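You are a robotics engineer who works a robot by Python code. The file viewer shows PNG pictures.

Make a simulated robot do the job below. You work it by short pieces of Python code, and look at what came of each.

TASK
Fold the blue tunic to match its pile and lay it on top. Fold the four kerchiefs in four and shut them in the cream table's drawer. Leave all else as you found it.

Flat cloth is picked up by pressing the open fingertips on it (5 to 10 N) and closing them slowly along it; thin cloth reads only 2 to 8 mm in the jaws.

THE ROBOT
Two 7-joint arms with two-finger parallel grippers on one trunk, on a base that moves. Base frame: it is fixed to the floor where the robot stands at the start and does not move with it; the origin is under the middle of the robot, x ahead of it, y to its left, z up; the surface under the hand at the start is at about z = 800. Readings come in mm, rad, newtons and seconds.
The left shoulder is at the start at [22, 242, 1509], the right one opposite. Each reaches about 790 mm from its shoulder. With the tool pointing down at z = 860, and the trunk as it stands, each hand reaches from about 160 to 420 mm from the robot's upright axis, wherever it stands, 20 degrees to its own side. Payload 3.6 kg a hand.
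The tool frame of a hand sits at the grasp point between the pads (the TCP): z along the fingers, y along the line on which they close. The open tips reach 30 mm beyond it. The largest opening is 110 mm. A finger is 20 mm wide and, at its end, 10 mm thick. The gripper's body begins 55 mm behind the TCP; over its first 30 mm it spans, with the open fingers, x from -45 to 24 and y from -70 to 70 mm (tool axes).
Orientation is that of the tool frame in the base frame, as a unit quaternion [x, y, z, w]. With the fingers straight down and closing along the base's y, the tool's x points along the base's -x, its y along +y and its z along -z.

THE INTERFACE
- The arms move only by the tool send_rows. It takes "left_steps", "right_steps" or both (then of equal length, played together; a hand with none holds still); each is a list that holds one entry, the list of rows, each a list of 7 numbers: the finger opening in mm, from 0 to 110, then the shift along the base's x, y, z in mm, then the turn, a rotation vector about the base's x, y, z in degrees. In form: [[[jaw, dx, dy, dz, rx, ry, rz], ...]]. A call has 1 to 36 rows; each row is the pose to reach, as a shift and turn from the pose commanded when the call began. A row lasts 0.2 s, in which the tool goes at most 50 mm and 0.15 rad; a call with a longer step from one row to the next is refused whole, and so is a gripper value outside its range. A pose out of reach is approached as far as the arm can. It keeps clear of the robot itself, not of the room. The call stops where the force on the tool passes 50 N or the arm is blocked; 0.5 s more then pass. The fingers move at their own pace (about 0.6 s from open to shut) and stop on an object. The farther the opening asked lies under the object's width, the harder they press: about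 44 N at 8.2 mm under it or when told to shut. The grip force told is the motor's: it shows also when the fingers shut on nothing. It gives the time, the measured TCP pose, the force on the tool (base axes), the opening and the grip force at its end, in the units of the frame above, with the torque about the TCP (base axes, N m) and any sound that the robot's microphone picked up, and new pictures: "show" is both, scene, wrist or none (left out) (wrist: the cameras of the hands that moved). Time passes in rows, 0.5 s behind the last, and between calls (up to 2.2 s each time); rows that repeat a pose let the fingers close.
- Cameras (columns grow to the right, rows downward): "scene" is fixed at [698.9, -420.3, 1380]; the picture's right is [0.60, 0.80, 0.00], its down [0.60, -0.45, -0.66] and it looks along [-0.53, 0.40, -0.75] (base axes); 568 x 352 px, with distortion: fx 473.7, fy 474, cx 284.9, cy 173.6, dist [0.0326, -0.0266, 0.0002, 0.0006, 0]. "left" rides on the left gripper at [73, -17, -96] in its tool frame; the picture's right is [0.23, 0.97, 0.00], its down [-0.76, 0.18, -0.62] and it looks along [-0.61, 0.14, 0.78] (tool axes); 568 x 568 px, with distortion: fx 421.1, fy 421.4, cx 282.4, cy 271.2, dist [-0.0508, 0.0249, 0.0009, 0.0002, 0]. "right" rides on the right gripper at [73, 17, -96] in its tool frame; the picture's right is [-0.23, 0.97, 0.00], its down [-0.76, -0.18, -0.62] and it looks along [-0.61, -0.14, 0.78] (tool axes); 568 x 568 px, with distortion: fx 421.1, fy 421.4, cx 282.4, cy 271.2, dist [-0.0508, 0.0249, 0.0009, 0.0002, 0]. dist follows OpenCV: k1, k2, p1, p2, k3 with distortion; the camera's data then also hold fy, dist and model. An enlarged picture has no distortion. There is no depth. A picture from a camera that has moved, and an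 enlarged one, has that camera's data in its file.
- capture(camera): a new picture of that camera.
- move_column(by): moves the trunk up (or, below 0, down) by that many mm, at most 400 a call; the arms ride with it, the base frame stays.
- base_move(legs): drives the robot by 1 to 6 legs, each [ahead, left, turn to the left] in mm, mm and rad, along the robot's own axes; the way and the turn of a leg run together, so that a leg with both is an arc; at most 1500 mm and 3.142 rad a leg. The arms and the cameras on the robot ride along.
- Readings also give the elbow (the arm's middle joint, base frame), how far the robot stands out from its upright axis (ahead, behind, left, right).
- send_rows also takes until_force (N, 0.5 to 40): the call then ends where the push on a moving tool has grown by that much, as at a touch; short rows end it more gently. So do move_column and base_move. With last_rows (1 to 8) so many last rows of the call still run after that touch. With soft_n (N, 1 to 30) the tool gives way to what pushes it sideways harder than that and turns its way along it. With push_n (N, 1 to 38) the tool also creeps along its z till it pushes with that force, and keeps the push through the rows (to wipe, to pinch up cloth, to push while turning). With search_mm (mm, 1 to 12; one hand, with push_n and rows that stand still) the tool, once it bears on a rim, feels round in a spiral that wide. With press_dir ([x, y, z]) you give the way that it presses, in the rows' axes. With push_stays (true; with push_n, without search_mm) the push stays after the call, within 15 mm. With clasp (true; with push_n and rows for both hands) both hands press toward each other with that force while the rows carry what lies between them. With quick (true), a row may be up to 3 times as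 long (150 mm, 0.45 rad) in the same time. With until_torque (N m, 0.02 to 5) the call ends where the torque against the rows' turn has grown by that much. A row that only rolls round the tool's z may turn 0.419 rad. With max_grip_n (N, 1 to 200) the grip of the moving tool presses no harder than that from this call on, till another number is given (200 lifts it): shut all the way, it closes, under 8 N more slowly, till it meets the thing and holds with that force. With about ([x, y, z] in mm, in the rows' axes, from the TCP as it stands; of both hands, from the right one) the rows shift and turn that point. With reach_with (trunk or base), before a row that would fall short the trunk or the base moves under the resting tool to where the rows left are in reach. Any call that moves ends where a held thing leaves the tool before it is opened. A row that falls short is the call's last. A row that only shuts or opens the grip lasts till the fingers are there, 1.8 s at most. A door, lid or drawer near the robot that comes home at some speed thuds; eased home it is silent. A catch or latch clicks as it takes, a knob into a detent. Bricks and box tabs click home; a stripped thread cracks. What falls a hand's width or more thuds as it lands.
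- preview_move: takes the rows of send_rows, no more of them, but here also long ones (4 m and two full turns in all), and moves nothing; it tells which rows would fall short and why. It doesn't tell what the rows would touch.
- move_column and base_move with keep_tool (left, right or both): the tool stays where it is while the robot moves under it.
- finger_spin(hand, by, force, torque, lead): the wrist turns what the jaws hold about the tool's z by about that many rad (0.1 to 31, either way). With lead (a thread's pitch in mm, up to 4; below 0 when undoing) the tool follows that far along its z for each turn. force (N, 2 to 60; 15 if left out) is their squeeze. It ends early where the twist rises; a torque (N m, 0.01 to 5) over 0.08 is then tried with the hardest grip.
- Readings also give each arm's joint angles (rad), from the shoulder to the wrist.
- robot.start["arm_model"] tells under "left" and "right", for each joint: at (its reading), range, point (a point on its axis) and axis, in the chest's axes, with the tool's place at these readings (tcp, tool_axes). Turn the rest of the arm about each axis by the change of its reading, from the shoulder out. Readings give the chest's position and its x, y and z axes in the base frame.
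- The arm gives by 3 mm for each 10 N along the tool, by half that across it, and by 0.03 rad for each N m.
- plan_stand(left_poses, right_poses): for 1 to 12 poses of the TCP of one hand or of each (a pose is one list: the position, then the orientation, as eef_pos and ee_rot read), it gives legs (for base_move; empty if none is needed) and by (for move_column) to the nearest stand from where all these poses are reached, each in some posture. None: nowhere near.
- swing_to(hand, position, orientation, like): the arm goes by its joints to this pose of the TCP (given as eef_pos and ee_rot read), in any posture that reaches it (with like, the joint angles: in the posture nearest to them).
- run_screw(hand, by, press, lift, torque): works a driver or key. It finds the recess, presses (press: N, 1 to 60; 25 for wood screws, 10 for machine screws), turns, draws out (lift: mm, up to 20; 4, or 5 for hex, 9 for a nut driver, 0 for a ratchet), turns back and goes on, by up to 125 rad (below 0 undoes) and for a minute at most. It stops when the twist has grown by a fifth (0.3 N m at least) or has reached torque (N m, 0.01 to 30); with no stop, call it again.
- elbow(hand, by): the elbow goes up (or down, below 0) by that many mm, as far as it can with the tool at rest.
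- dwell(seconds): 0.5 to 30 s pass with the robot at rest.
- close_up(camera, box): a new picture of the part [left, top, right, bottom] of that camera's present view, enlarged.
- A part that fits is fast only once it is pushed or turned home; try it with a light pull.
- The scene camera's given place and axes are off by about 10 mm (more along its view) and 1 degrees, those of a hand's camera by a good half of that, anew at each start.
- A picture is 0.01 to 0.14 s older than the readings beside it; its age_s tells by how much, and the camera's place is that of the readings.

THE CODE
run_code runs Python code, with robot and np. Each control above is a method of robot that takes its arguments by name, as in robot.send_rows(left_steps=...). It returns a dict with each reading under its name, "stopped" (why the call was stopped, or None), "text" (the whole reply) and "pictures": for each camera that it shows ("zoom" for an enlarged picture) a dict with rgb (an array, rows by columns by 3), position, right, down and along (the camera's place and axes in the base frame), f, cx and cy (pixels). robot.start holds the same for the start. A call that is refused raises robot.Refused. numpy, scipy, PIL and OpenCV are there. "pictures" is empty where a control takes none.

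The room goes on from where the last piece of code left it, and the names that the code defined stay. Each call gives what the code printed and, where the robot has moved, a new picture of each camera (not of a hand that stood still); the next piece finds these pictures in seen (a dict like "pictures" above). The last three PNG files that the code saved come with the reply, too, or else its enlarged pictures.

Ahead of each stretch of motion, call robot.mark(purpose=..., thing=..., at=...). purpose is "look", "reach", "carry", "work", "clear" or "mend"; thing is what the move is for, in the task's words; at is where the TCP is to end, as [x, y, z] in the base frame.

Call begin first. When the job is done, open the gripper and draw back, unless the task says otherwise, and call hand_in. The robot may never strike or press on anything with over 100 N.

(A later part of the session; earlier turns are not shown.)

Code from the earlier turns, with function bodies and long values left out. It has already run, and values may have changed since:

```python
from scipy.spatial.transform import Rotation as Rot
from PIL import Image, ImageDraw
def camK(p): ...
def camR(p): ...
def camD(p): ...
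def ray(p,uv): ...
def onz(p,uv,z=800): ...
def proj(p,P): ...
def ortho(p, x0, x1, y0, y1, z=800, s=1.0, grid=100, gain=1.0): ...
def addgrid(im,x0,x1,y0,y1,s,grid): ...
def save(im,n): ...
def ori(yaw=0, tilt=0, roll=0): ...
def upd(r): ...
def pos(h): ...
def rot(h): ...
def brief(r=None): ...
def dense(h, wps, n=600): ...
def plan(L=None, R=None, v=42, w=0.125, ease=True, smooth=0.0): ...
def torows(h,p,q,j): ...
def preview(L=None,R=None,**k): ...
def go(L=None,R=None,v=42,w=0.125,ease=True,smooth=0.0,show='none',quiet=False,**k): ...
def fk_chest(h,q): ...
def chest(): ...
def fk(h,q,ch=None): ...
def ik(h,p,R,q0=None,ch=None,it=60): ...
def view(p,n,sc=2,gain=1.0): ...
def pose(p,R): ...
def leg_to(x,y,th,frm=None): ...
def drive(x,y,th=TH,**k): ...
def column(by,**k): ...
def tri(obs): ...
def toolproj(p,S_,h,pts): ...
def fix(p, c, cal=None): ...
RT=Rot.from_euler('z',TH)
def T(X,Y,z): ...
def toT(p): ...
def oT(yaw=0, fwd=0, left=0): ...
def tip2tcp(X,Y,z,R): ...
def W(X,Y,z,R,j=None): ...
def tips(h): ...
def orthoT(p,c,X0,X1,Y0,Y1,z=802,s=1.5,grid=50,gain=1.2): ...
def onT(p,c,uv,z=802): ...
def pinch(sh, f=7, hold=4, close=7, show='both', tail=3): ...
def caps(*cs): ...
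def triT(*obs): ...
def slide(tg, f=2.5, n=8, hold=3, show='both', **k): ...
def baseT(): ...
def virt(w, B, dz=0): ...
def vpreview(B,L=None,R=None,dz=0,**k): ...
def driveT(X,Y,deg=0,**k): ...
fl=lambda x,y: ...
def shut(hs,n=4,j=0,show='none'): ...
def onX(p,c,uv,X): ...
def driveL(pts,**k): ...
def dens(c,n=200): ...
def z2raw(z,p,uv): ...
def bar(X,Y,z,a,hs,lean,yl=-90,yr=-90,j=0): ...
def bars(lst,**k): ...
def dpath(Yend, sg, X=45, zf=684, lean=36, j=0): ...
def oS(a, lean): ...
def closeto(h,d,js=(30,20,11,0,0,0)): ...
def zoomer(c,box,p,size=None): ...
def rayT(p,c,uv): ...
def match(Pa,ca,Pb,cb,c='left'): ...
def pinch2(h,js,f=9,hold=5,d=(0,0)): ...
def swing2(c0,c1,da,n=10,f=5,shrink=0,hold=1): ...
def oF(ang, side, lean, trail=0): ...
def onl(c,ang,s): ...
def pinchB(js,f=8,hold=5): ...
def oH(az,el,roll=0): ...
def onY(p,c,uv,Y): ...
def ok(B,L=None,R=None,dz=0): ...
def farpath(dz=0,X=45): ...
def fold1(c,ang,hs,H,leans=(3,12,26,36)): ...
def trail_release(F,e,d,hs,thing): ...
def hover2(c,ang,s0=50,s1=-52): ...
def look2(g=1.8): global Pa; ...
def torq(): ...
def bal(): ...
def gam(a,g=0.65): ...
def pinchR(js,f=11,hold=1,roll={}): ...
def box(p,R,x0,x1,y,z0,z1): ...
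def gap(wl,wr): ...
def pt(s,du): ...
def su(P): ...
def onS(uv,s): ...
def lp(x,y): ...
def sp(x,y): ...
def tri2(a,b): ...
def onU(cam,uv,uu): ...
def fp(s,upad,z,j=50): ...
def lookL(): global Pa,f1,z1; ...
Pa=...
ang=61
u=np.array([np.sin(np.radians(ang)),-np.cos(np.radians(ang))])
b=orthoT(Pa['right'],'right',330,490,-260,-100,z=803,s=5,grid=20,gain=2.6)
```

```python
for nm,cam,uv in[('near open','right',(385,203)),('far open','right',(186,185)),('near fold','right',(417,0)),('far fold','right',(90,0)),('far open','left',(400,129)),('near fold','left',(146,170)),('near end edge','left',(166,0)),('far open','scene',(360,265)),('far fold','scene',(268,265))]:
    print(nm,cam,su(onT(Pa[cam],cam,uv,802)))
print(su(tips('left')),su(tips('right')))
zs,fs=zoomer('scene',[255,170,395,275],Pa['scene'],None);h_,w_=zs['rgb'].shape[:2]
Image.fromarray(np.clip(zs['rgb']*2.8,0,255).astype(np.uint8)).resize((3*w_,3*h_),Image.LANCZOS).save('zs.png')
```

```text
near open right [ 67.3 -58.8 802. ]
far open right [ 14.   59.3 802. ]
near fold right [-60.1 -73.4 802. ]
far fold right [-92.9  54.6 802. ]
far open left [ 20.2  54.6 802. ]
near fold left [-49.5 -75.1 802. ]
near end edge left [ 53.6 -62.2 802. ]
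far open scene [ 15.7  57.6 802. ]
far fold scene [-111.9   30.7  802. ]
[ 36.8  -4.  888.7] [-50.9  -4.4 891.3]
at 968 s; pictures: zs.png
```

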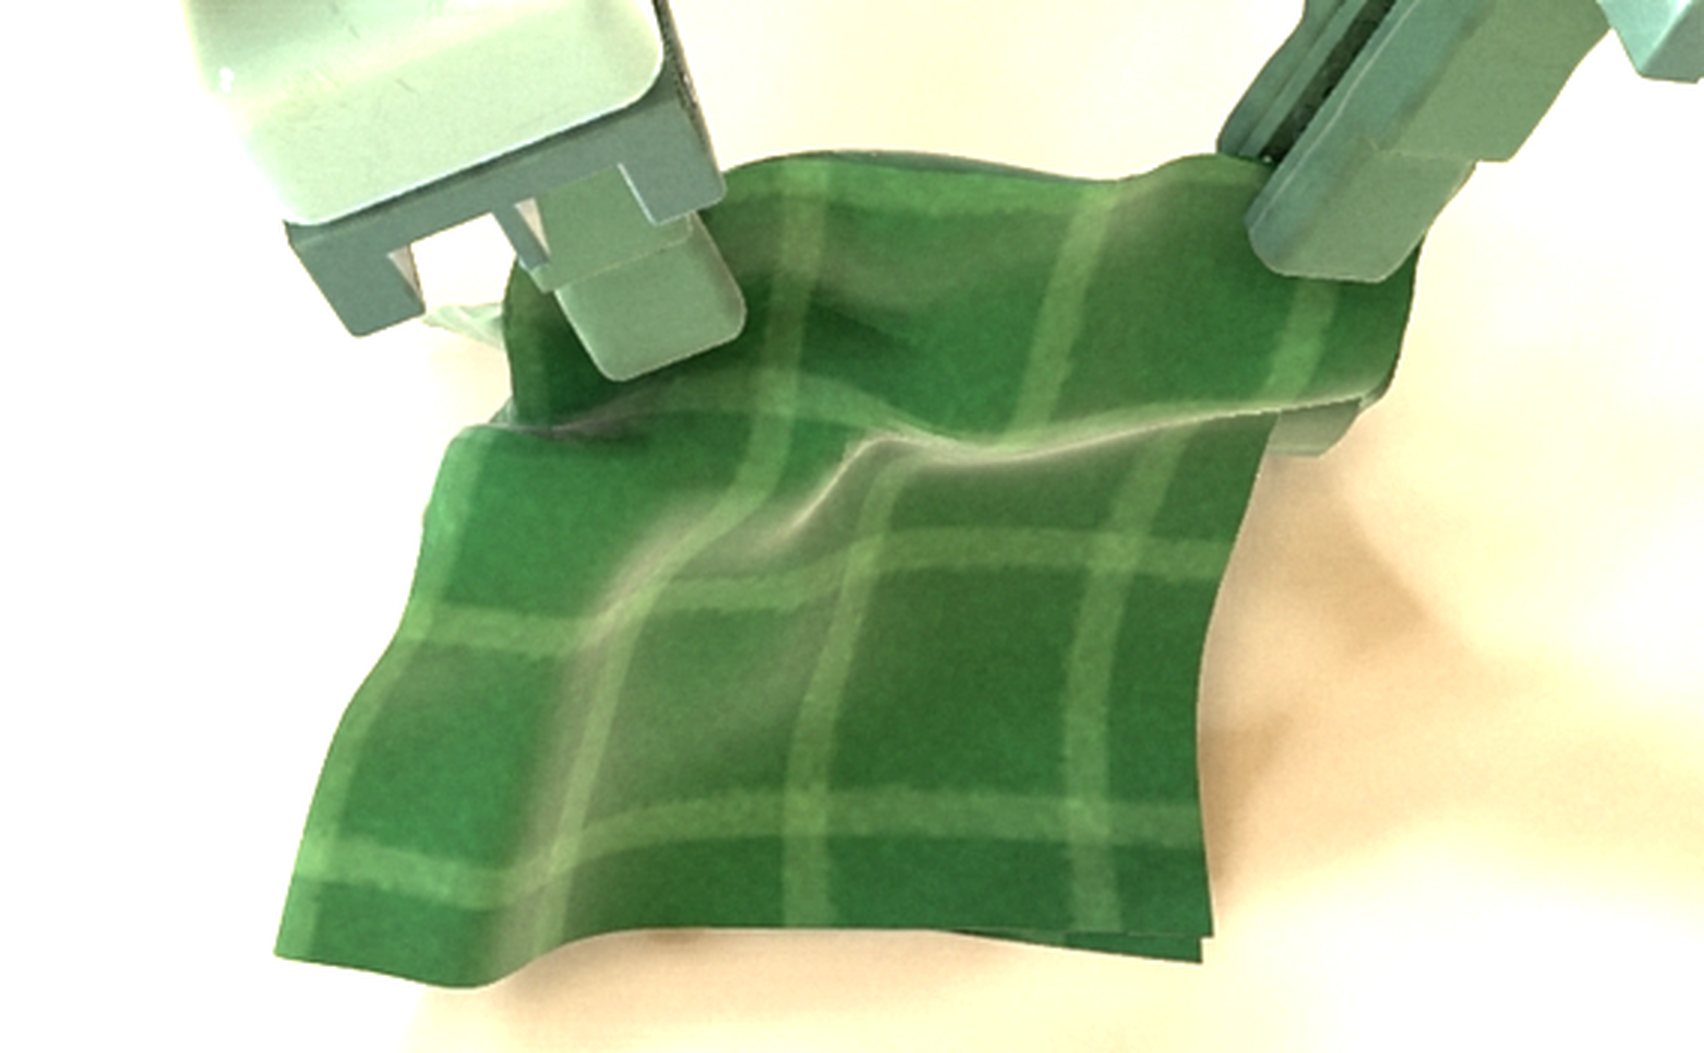

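```python
Lw=[W(*pt(38,-4.3),889,oF(ang,1,22),0),W(*pt(39,-4.3),889,oF(ang,1,23),0)]
Rw=[W(*pt(-28,-4.5),880,oF(ang,-1,19),54),W(*pt(1,-4.5),869,oF(ang,-1,17),54)]
p=preview(L=Lw,R=Rw);print(p['text'][:200],gap(Lw[-1],Rw[-1]))
if 'every row' in p['text']:
    robot.mark(purpose='reach',thing='green kerchief',at=[float(x) for x in Rw[-1][0]])
    shut(['right'],n=2,j=40)
    r=go(L=Lw,R=Rw,v=13,quiet=True)
    torq();look2(2.6)
```

```text
2 rows: every row is in reach
every row is in reach 17.4
open [39.7] grip [0.0] None
left F [ 0.4 -0.4  0.1] Ttool [ 0.1   0.03 -0.01] [ 436.  -107.2  889.3] 2.9
right F [-0.2 -0.6  1. ] Ttool [ 0.01 -0.04 -0.  ] [ 417.7 -139.   868.5] 53.6
at 970 s; pictures: scene, right, ab.png, zs.png
```

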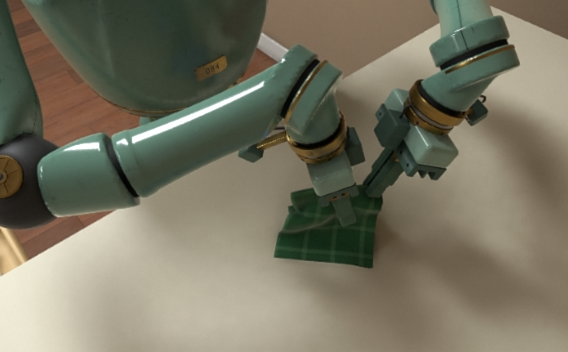

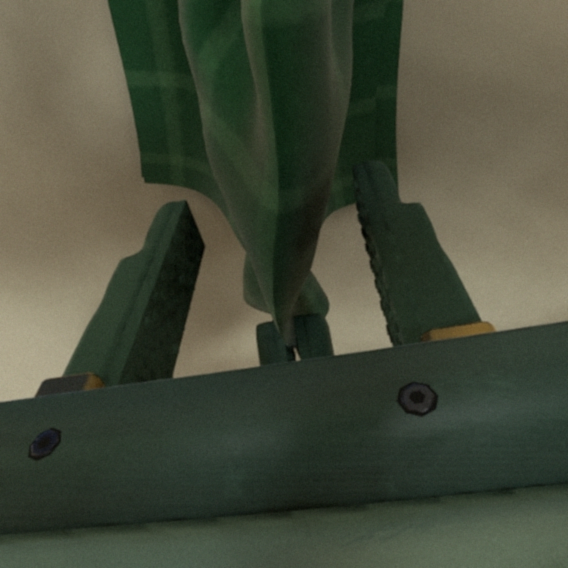

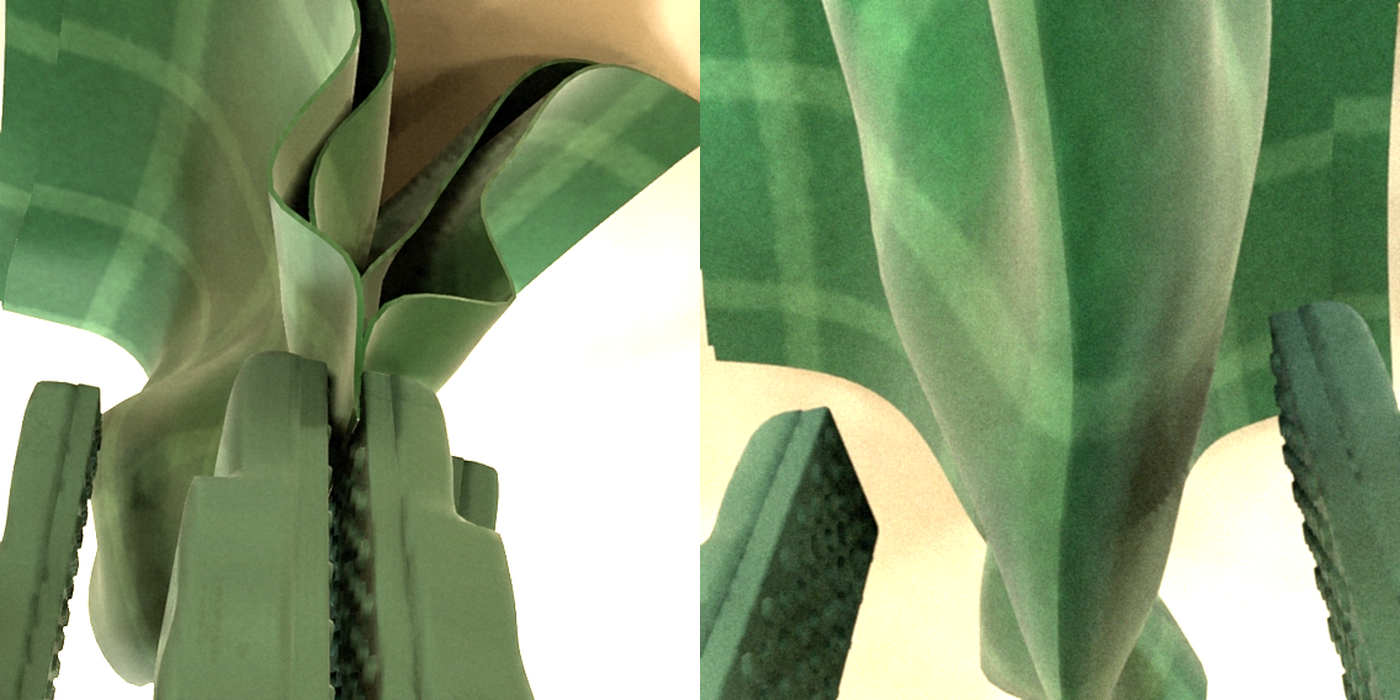

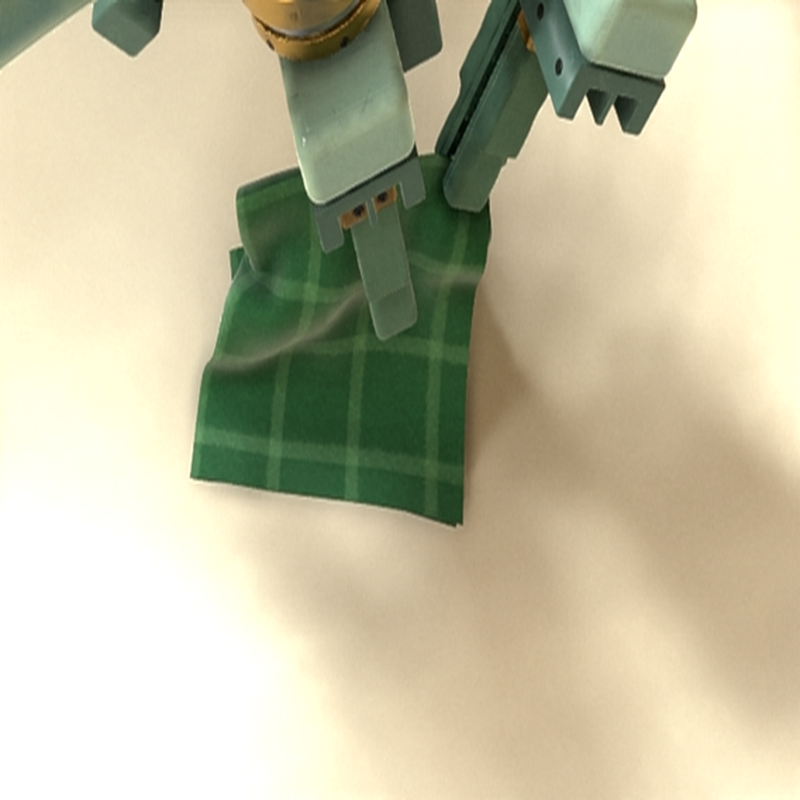

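```python
robot.mark(purpose='work',thing='green kerchief',at=[float(x) for x in Rw[-1][0]])
closeto('right',[-1,0.5,0],js=(45,36,27,18,9,0,0,0,0))
torq();look2(2.6)
```

```text
2.6 34.6 [2.8, -1.7, 0.4] [ 418.2 -140.1  868.9]
left F [-2.8  1.3  0.3] Ttool [ 0.25 -0.01  0.04] [ 435.1 -106.1  889.2] 3.2
right F [ 2.7 -1.9  0.4] Ttool [ 0.14 -0.04  0.08] [ 418.2 -140.1  868.9] 2.6
at 973 s; pictures: scene, right, ab.png, zs.png
```

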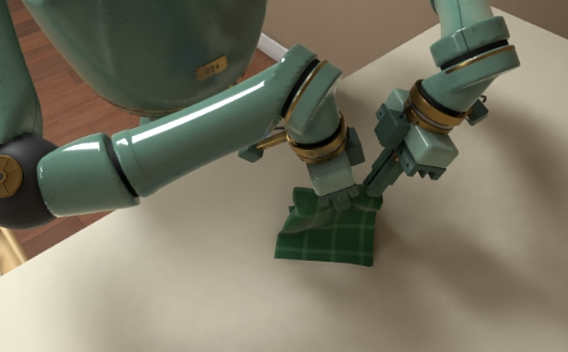

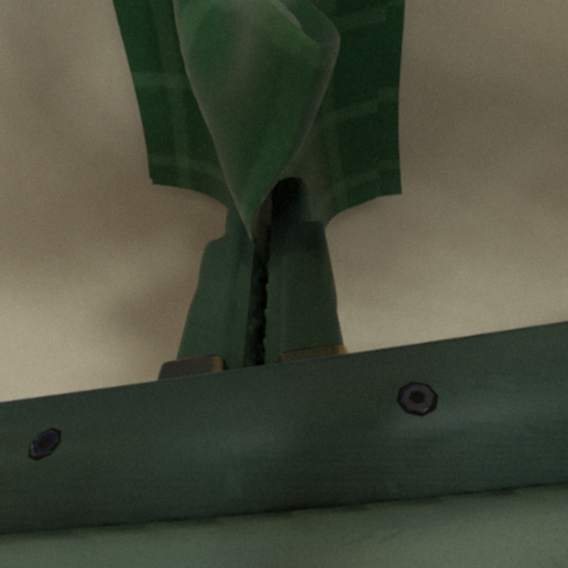

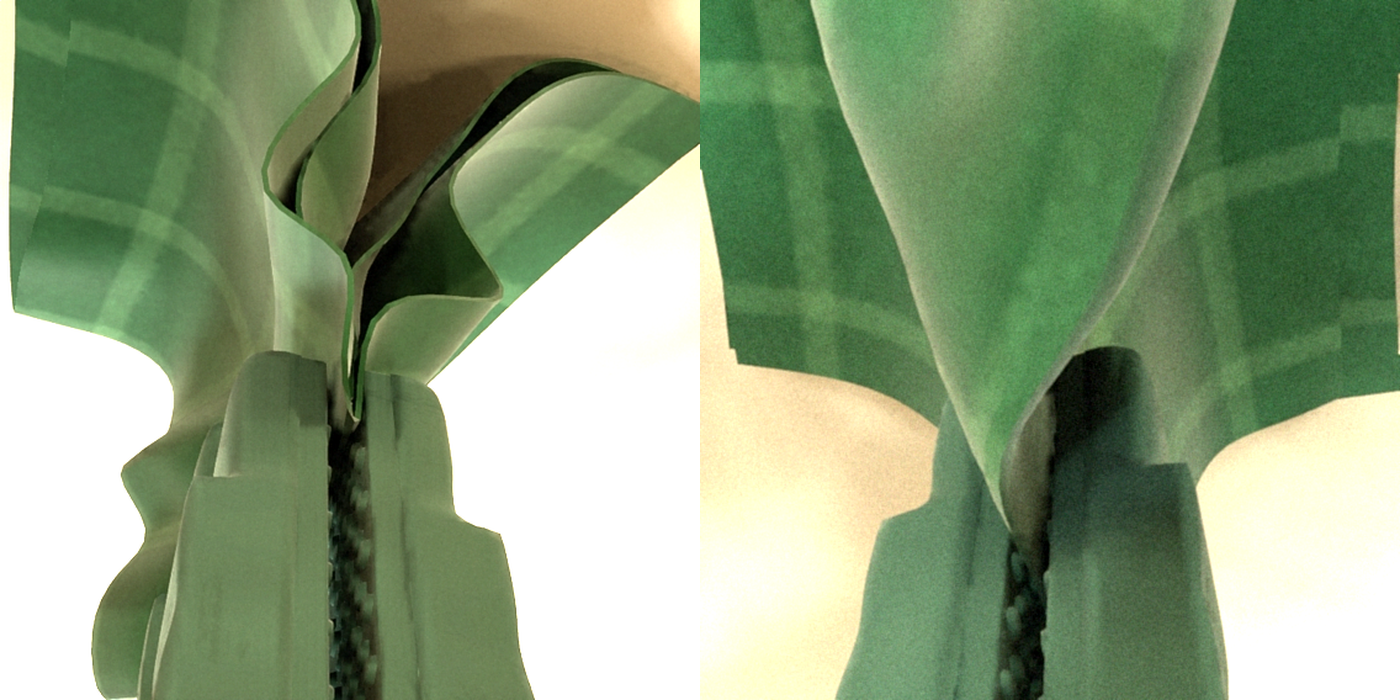

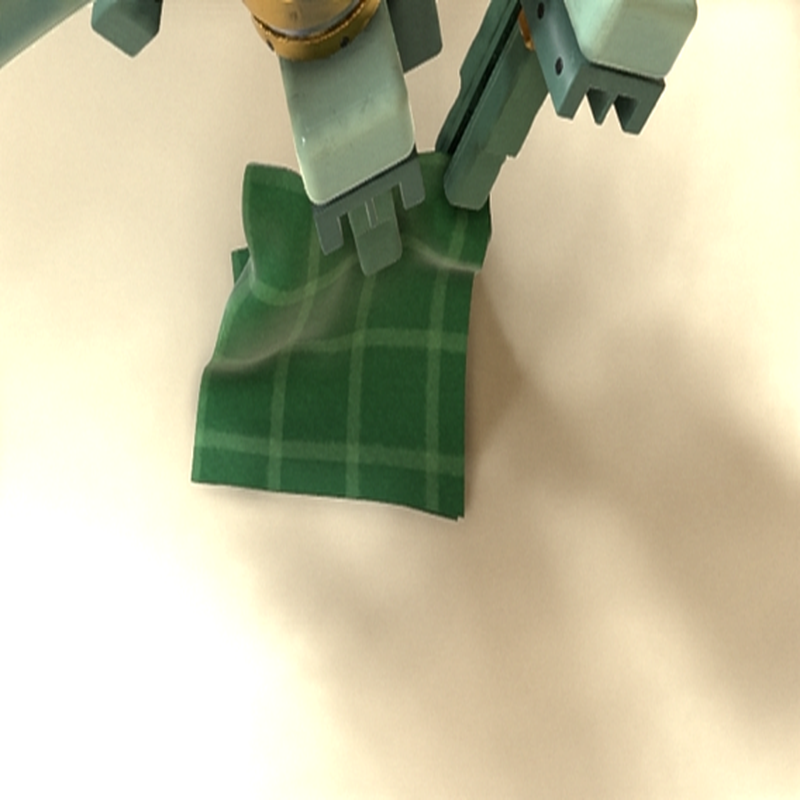

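```python
robot.mark(purpose='clear',thing='green kerchief',at=[float(x) for x in T(*pt(150,-30),950)])
shut(['left'],n=2,j=24)
robot.mark(purpose='carry',thing='green kerchief',at=[float(x) for x in T(*pt(-12,-25),980)])
Lw=[W(*pt(54,-4),900,oF(ang,1,24),30),W(*pt(95,-12),918,oF(ang,1,28),55),W(*pt(140,-25),925,oF(ang,1,35),80)]
Rw=[W(*pt(0,-4),872,oF(ang,-1,17),0),W(*pt(-5,-10),910,oF(ang,-1,16),0),W(*pt(-12,-25),955,oF(ang,-1,14),0)]
p=preview(L=Lw,R=Rw);print(p['text'][:200])
r=go(L=Lw,R=Rw,v=18,w=0.09,smooth=0.6,quiet=True)
torq();Pa=caps()
z1,f1=zoomer('left',[150,60,430,340],Pa['left'],(900,900))
Image.fromarray(np.clip(z1['rgb']*2.2,0,255).astype(np.uint8)).resize((900,900),Image.LANCZOS).save('z1.png')
zs,fs=zoomer('scene',[250,110,410,250],Pa['scene'],None);h_,w_=zs['rgb'].shape[:2]
Image.fromarray(np.clip(zs['rgb']*2.4,0,255).astype(np.uint8)).resize((2*w_,2*h_),Image.LANCZOS).save('zs.png')
```

```text
open [24.1] grip [0.1] None
4 rows: every row is in reach
every row is in reach
left F [ 0.6 -0.3  0.1] Ttool [ 0.11  0.02 -0.02] [467.4  -7.7 925.6] 80.0
right F [-0.6 -0.2  0.3] Ttool [ 0.08 -0.05  0.  ] [ 393.2 -141.   954.8] 2.6
at 977 s; pictures: scene, right, left, z1.png, zs.png
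```

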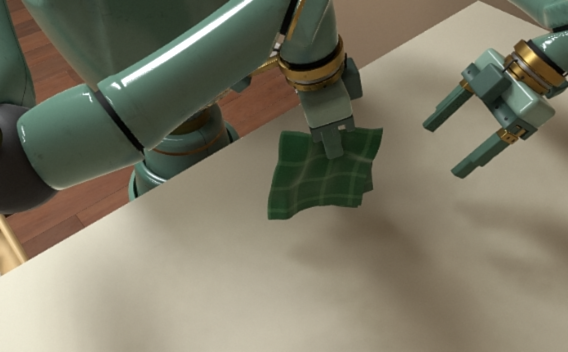

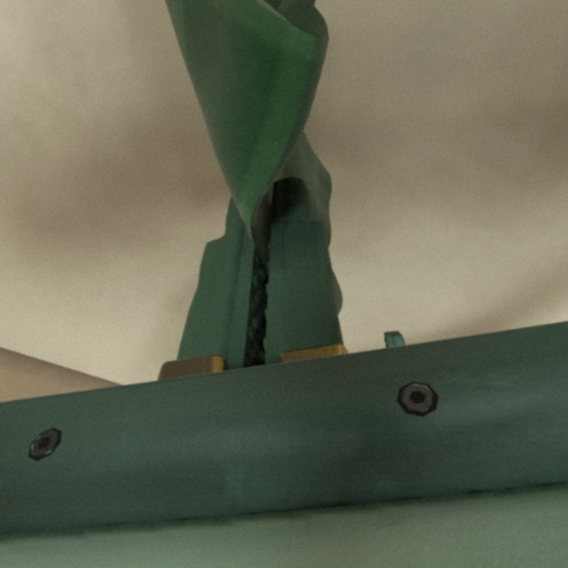

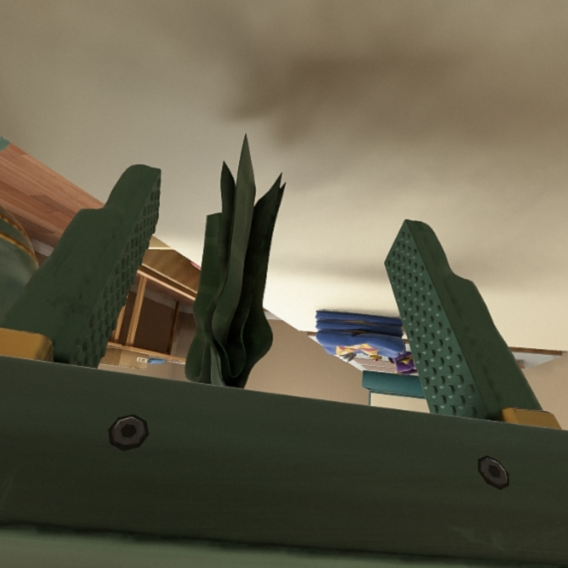

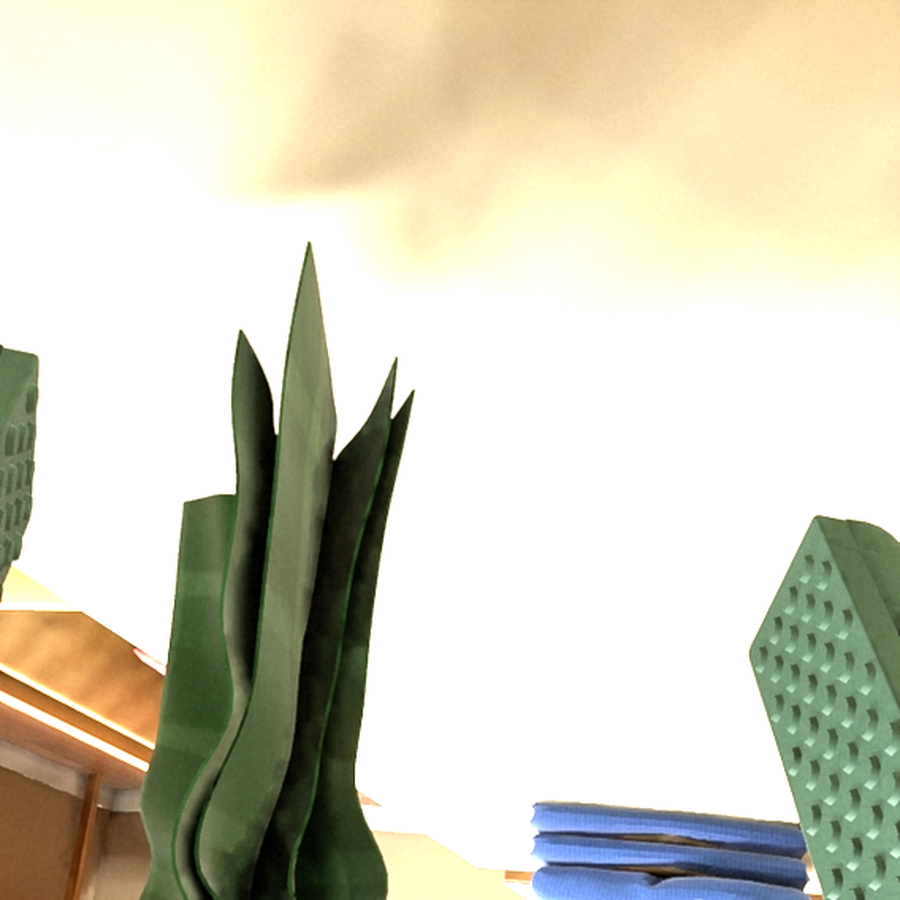

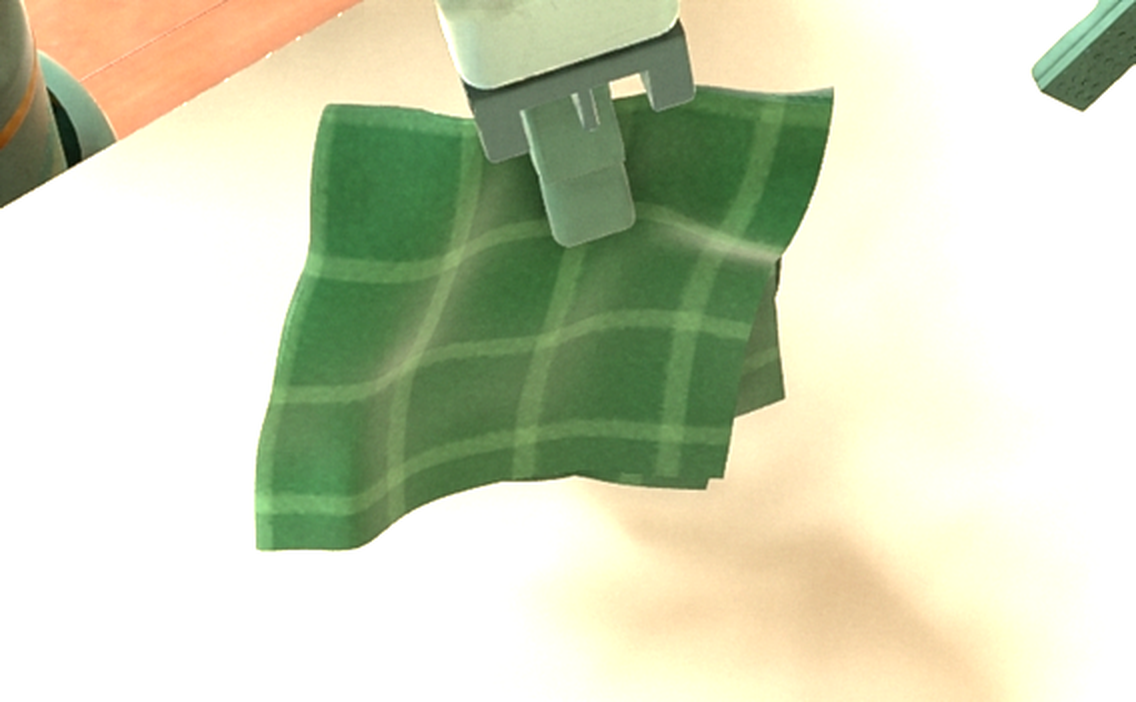

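```python
for nm,a,b in[('near inner',(784,399),(309,242)),('far inner',(707,489),(397,358)),('far outer',(724,478),(414,390))]:
    X_,e=triT((Pa['scene'],'scene',np.ravel(fs(*a))),(Pa['left'],'left',np.ravel(f1(*b))));print(nm,su(X_),e)
print('near outer',[onS(np.ravel(f1(241,330)),s).tolist() for s in(35,50,60)])
print('near fold',[onS(np.ravel(f1(185,502)),s).tolist() for s in(-60,-80)])
for nm,a,uu in[('far fold',(258,549),5),('top fold',(327,105),-30),('top open',(832,88),-25)]:
    print(nm,[onU('scene',np.ravel(fs(*a)),x).tolist() for x in(uu-15,uu)])
print(su(tips('right')))
```

```text
near inner [ 62.9 -40.7 841.5] [0.0, 0.1]
far inner [ 30.2 -16.6 840. ] [1.6, 3.6]
far outer [ 33.5 -13.  848.5] [1.3, 3.1]
near outer [[35.0, -50.6, 845.6], [50.0, -50.2, 854.3], [60.0, -49.9, 860.1]]
near fold [[-60.0, -59.1, 843.9], [-80.0, -60.0, 835.5]]
far fold [[-102.5, -10.0, 854.0], [-104.5, 5.0, 874.6]]
top fold [[-73.7, -45.0, 985.6], [-76.6, -30.0, 999.8]]
top open [[58.5, -40.0, 969.8], [50.9, -25.0, 984.8]]
[-11.7 -25.3 954.8]
at 977 s; pictures: none, as the robot has not moved
```

```python
X=57
Rf=oF(2,-1,13,-38)
A_=[W(350,-320,950,oF(32,-1,10,-12),0),W(215,-440,940,oF(8,-1,10,-28),0),W(X+14,-470,860,oF(2,-1,12,-36),0),W(X+1,-488,812,Rf,0)]
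B_=[W(X,-550,797,Rf,0),W(X,-592,768,Rf,0),W(X,-630,733,Rf,0),W(X,-668,708,Rf,0)]
p=preview(R=A_+B_);print(p['text'][:500])
for w in A_[2:]+B_: print('camera',toT(w[0]+w[1].apply([73,17,-96])))
```

```text
21 rows: right hand would fall short: row 11, 12 (row 11: joint 4 at its end (1 is at the shoulder); short by 41.0 mm and 0.035 rad; another posture of the arm reaches the last pose; with reach_with the robot looks for a place from which the rows are in reach)
right hand would fall short: row 11, 12 (row 11: joint 4 at its end (1 is at the shoulder); short by 41.0 mm and 0.035 rad; another posture of the arm reaches the last pose; with reach_with the robot looks for a place from which the rows are in reach)
camera [ -24.8 -523.1  957.4]
camera [ -39.6 -543.5  906.3]
camera [ -40.6 -605.5  891.3]
camera [ -40.6 -647.5  862.3]
camera [ -40.6 -685.5  827.3]
camera [ -40.6 -723.5  802.3]
at 978 s; pictures: scene
```

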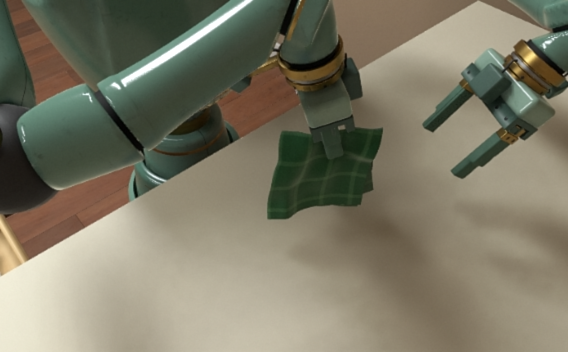

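```python
best=None
for l1,l2,z2,t2 in[(4,2,900,-40),(0,-3,900,-42),(0,-6,900,-46),(0,0,880,-42),(-4,-8,895,-48)]:
    A_=[W(350,-320,950,oF(32,-1,8,-12),0),W(215,-440,932,oF(8,-1,l1,-30),0),W(88,-470,z2,oF(2,-1,l2,t2),0),W(X+1,-488,812,oF(2,-1,9,-38),0)]
    p=preview(R=A_+B_);print(l1,l2,z2,t2,p['text'][:200])
    if 'every row' in p['text'] and best is None: best=A_;break
```

```text
21 rows: every row is in reach
4 2 900 -40 every row is in reach
at 978 s; pictures: scene
```

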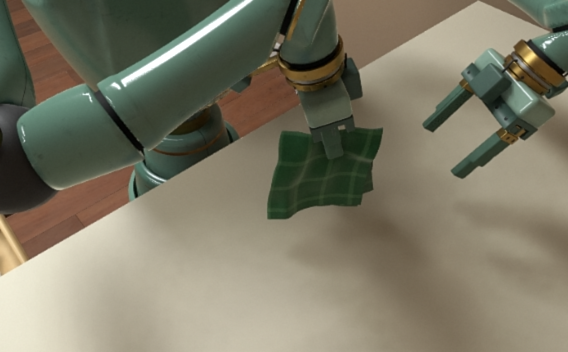

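```python
robot.mark(purpose='carry',thing='green kerchief',at=[float(x) for x in B_[-1][0]])
r=go(R=best,v=34,smooth=0.8)
Pa=caps();torq()
Image.fromarray(np.clip(Pa['right']['rgb']*1.5,0,255).astype(np.uint8)).resize((900,900),Image.LANCZOS).save('z1.png')
```

```text
t 981.9 stopped: None
  left [474.4, 35.0, 949.9] zxy [-115.3    0.1  -35.1] open 80.0 F [0.6, -0.4, 0.1] q [1.141, 0.527, -0.955, 1.304, 2.311, -2.018, -0.754]
  right [83.9, -502.3, 835.6] zxy [ 5.2 37.8 -9.1] open 2.6 F [-0.7, -0.5, 0.1] q [1.182, 2.004, -2.361, 2.176, 2.513, -0.492, -0.812]
  base [-28.8, -143.8, 0.069] chest [16.8, -140.9, 1214.5] col [-327.0, 436.0]
  | right joints allow a turn about the tool's z of: [4.014, -2.793]
left F [ 0.6 -0.4  0.1] Ttool [ 0.11  0.02 -0.01] [467.4  -8.3 925.3] 80.0
right F [-0.7 -0.5  0.1] Ttool [ 0.   -0.1  -0.04] [  58.1 -488.1  812.2] 2.6
at 982 s; pictures: scene, right, z1.png
```

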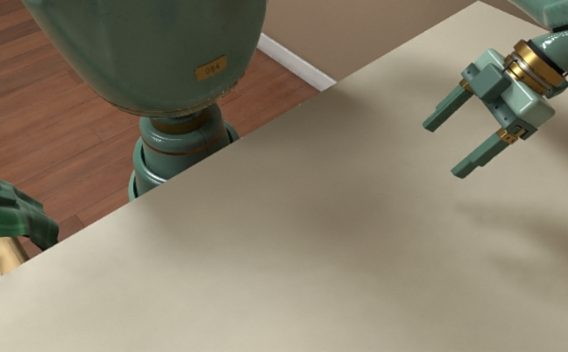

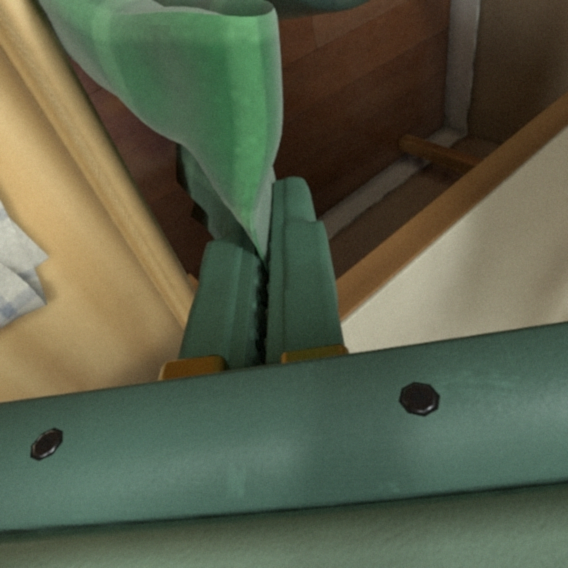

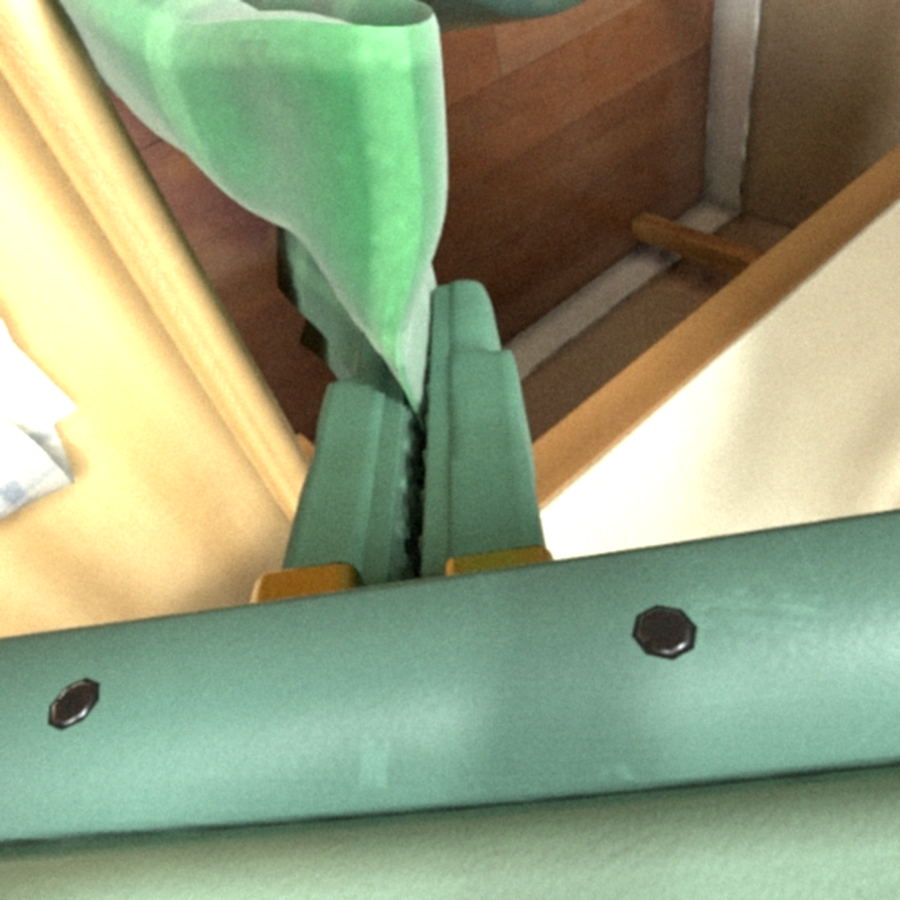

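```python
r=go(R=B_,v=22,smooth=0.6,quiet=True)
Pa=caps();torq()
Image.fromarray(np.clip(Pa['right']['rgb']*1.5,0,255).astype(np.uint8)).resize((900,900),Image.LANCZOS).save('z1.png')
```

```text
left F [ 0.6 -0.4  0.1] Ttool [ 0.1   0.02 -0.01] [467.1  -8.4 925.4] 80.0
right F [-0.7 -0.8  0.4] Ttool [-0.03 -0.08 -0.04] [  56.3 -668.3  708.1] 2.6
at 987 s; pictures: scene, right, z1.png
```

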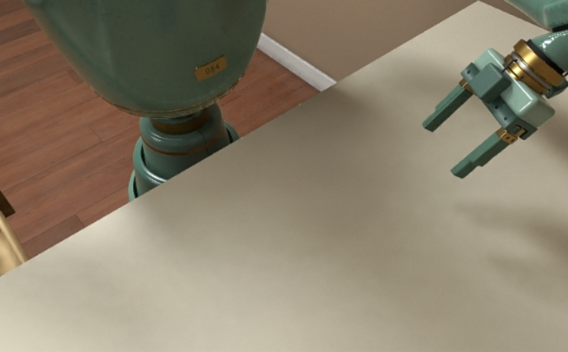

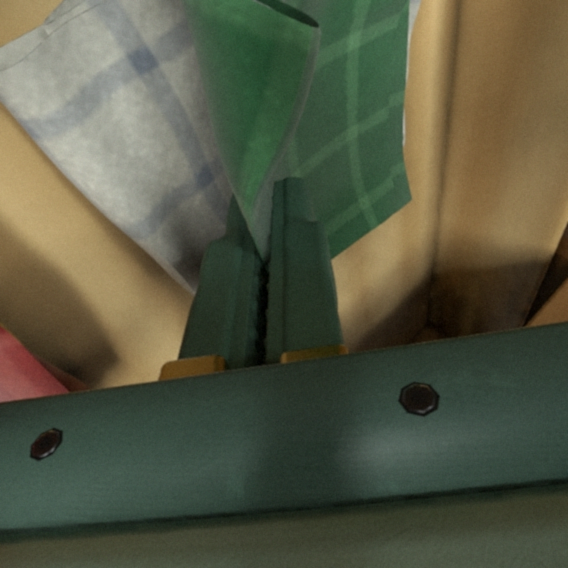

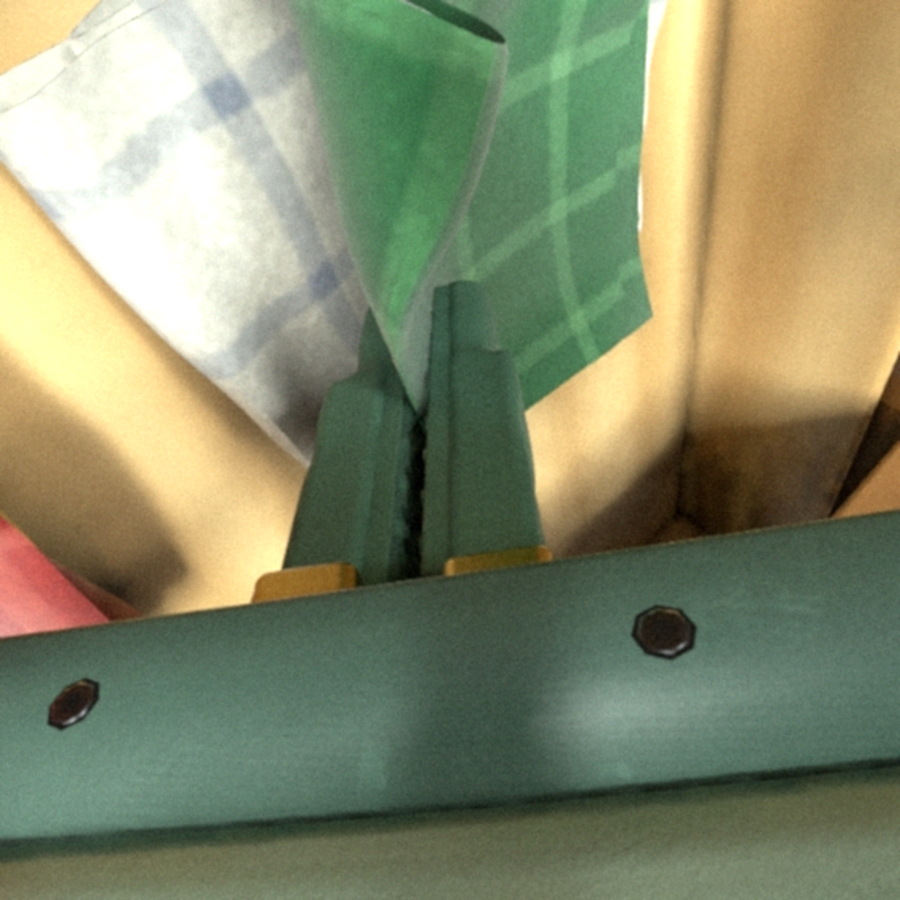

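```python
robot.mark(purpose='clear',thing='green kerchief',at=[float(x) for x in T(5,-670,860)])
shut(['right'],n=2,j=17)
Rw=[W(X-3,-698,710,Rf,17),W(X-7,-733,717,Rf,20),W(42,-730,770,oF(2,-1,8,-32),40),W(5,-670,832,oT(0,-6,6),70)]
p=preview(R=Rw);print(p['text'][:300])
r=go(R=Rw[:2],v=12,ease=False,quiet=True)
r=go(R=Rw[2:],v=30,smooth=0.6,quiet=True)
Pa=caps()
a=orthoT(Pa['right'],'right',-100,170,-800,-500,z=695,s=3.2,grid=20,gain=1.3)
Image.fromarray(a).save('o.png')
Image.fromarray(np.clip(Pa['right']['rgb']*1.4,0,255).astype(np.uint8)).resize((1136,1136),Image.LANCZOS).save('z1.png')
```

```text
open [17.1] grip [0.0] None
8 rows: every row is in reach
every row is in reach
at 991 s; pictures: scene, right, o.png, z1.png
```

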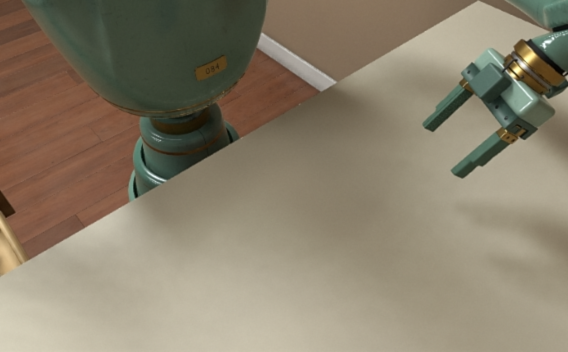

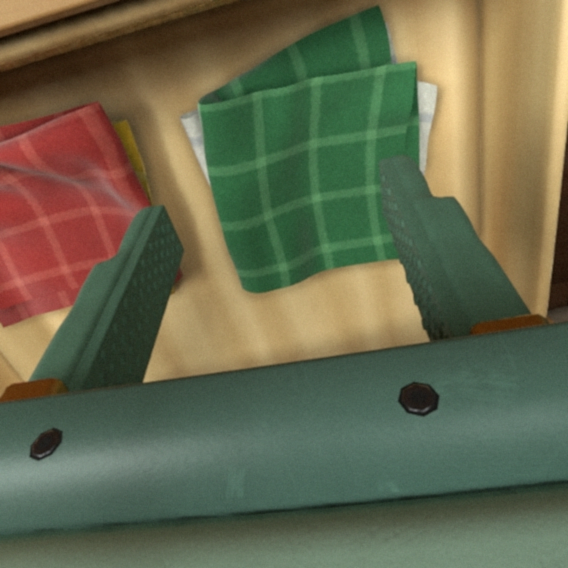

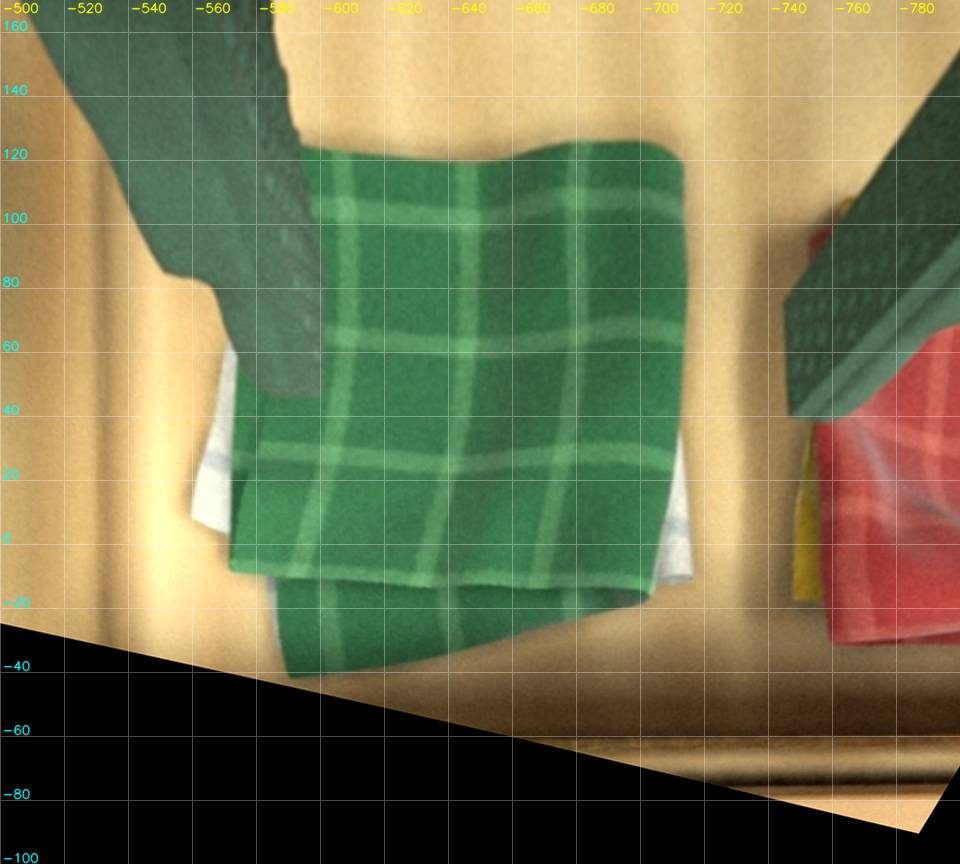

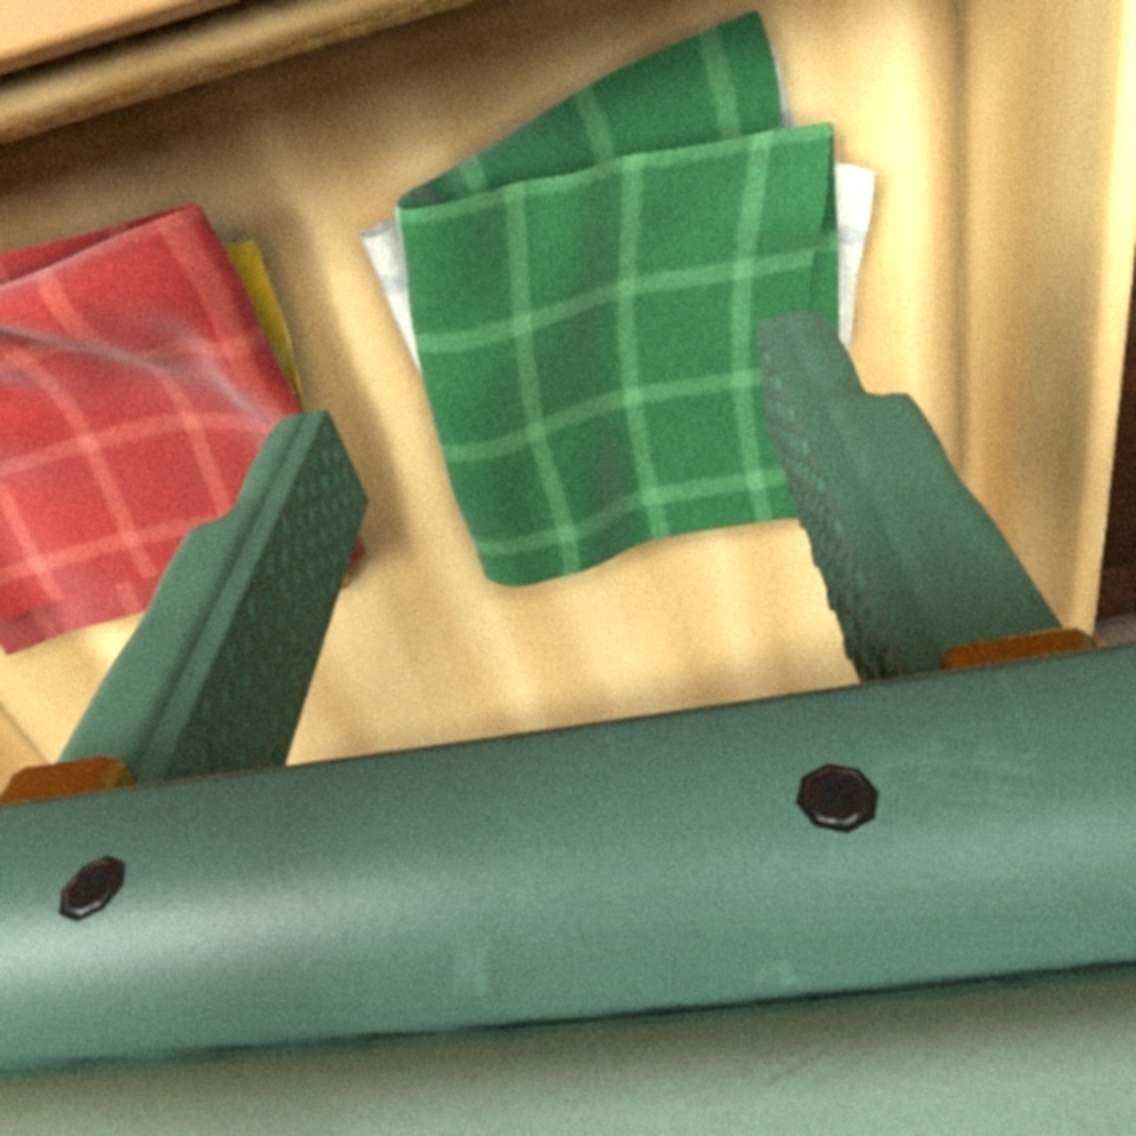

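```python
import cv2
pts=np.array([(-41,-590),(-8,-572),(128,-575),(126,-700),(120,-714),(-16,-705)],np.float32);print(cv2.minAreaRect(pts))
Rp=oF(0,-1,15,-8)
A_=[W(-110,-705,835,oF(0,-1,8,-8),40),W(-172,-724,790,oF(0,-1,14,-8),20)]
B_=[W(-160,-726,706,Rp,16),W(0,-726,706,Rp,16),W(115,-726,706,Rp,16)]
p=preview(R=A_+B_);print(p['text'][:500])
```

```text
((42.55066680908203, -642.7033081054688), (139.1426239013672, 169.38526916503906), 88.736328125)
15 rows: right hand would fall short: row 8 (row 8: joint 2, 3 at its end (1 is at the shoulder); short by 31.0 mm and 0.0 rad; another posture of the arm reaches the last pose; with reach_with the robot looks for a place from which the rows are in reach)
right hand would fall short: row 8 (row 8: joint 2, 3 at its end (1 is at the shoulder); short by 31.0 mm and 0.0 rad; another posture of the arm reaches the last pose; with reach_with the robot looks for a place from which the rows are in reach)
at 991 s; pictures: scene
```

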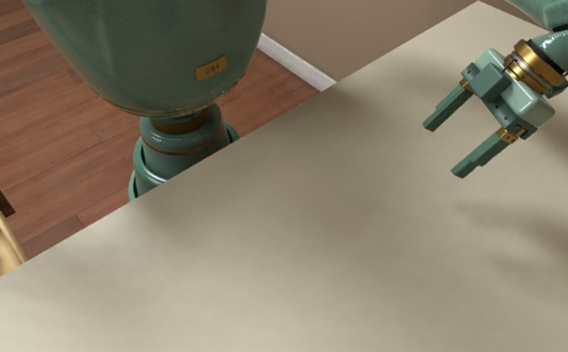

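```python
def tuck(m,p_,z,lam,mode,roll=3):
    m=np.array(m,float);p_=np.array(p_,float);d=p_-m;phi=np.degrees(np.arctan2(d[1],d[0]));L=np.array([np.cos(np.radians(phi-90)),np.sin(np.radians(phi-90))])
    R=oF(phi-90,1,lam) if mode==0 else oF(phi+90,1,-lam)
    R=Rot.from_rotvec(RT.apply([L[0],L[1],0])*np.radians(roll))*R
    cc=(m+p_)/2-10*np.cos(np.radians(lam))*L
    return W(cc[0],cc[1],z+10*np.sin(np.radians(lam)),R,float(np.linalg.norm(d)-10))
for mode in(0,1):
  for lam in(30,38):
    w0=tuck((-31,-600),(12,-577),700,lam,mode);w1=tuck((-31,-600),(12,-577),683,lam,mode);w2=tuck((-13,-599),(12,-577),683,lam,mode)
    wh=tuck((-21,-610),(22,-587),790,lam*0.7,mode)
    p=preview(R=[wh,w0,w1,w2])
    P=np.array([toT(x) for x in box(w1[0],w1[1],-45,24,70,-85,-55)])
    k=P[P[:,2]<775];k2=P[P[:,2]<764]
    f=[toT(w1[0]+w1[1].apply([0,s*(w1[2]/2+5),30])) for s in(-1,1)]
    print(mode,lam,p['text'][:210],'| body minX below 775:',k[:,0].min() if len(k) else None,'below 764',k2[:,0].min() if len(k2) else None,'min z',P[:,2].min(),f)
```

```text
23 rows: every row is in reach
0 30 every row is in reach | body minX below 775: -71.4 below 764 -61.5 min z 745.9 [array([   7.9, -569.4,  689.3]), array([ -35.1, -592.3,  686.7])]
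23 rows: every row is in reach
0 38 every row is in reach | body minX below 775: -65.1 below 764 -59.0 min z 737.6 [array([   8.3, -570.1,  690.4]), array([ -34.7, -593. ,  687.9])]
15 rows: every row is in reach
1 30 every row is in reach | body minX below 775: -68.9 below 764 -62.3 min z 735.4 [array([ -35.1, -592.3,  686.7]), array([   7.9, -569.4,  689.3])]
15 rows: every row is in reach
1 38 every row is in reach | body minX below 775: -62.9 below 764 -59.8 min z 724.7 [array([ -34.7, -593. ,  687.9]), array([   8.3, -570.1,  690.4])]
at 991 s; pictures: scene
```

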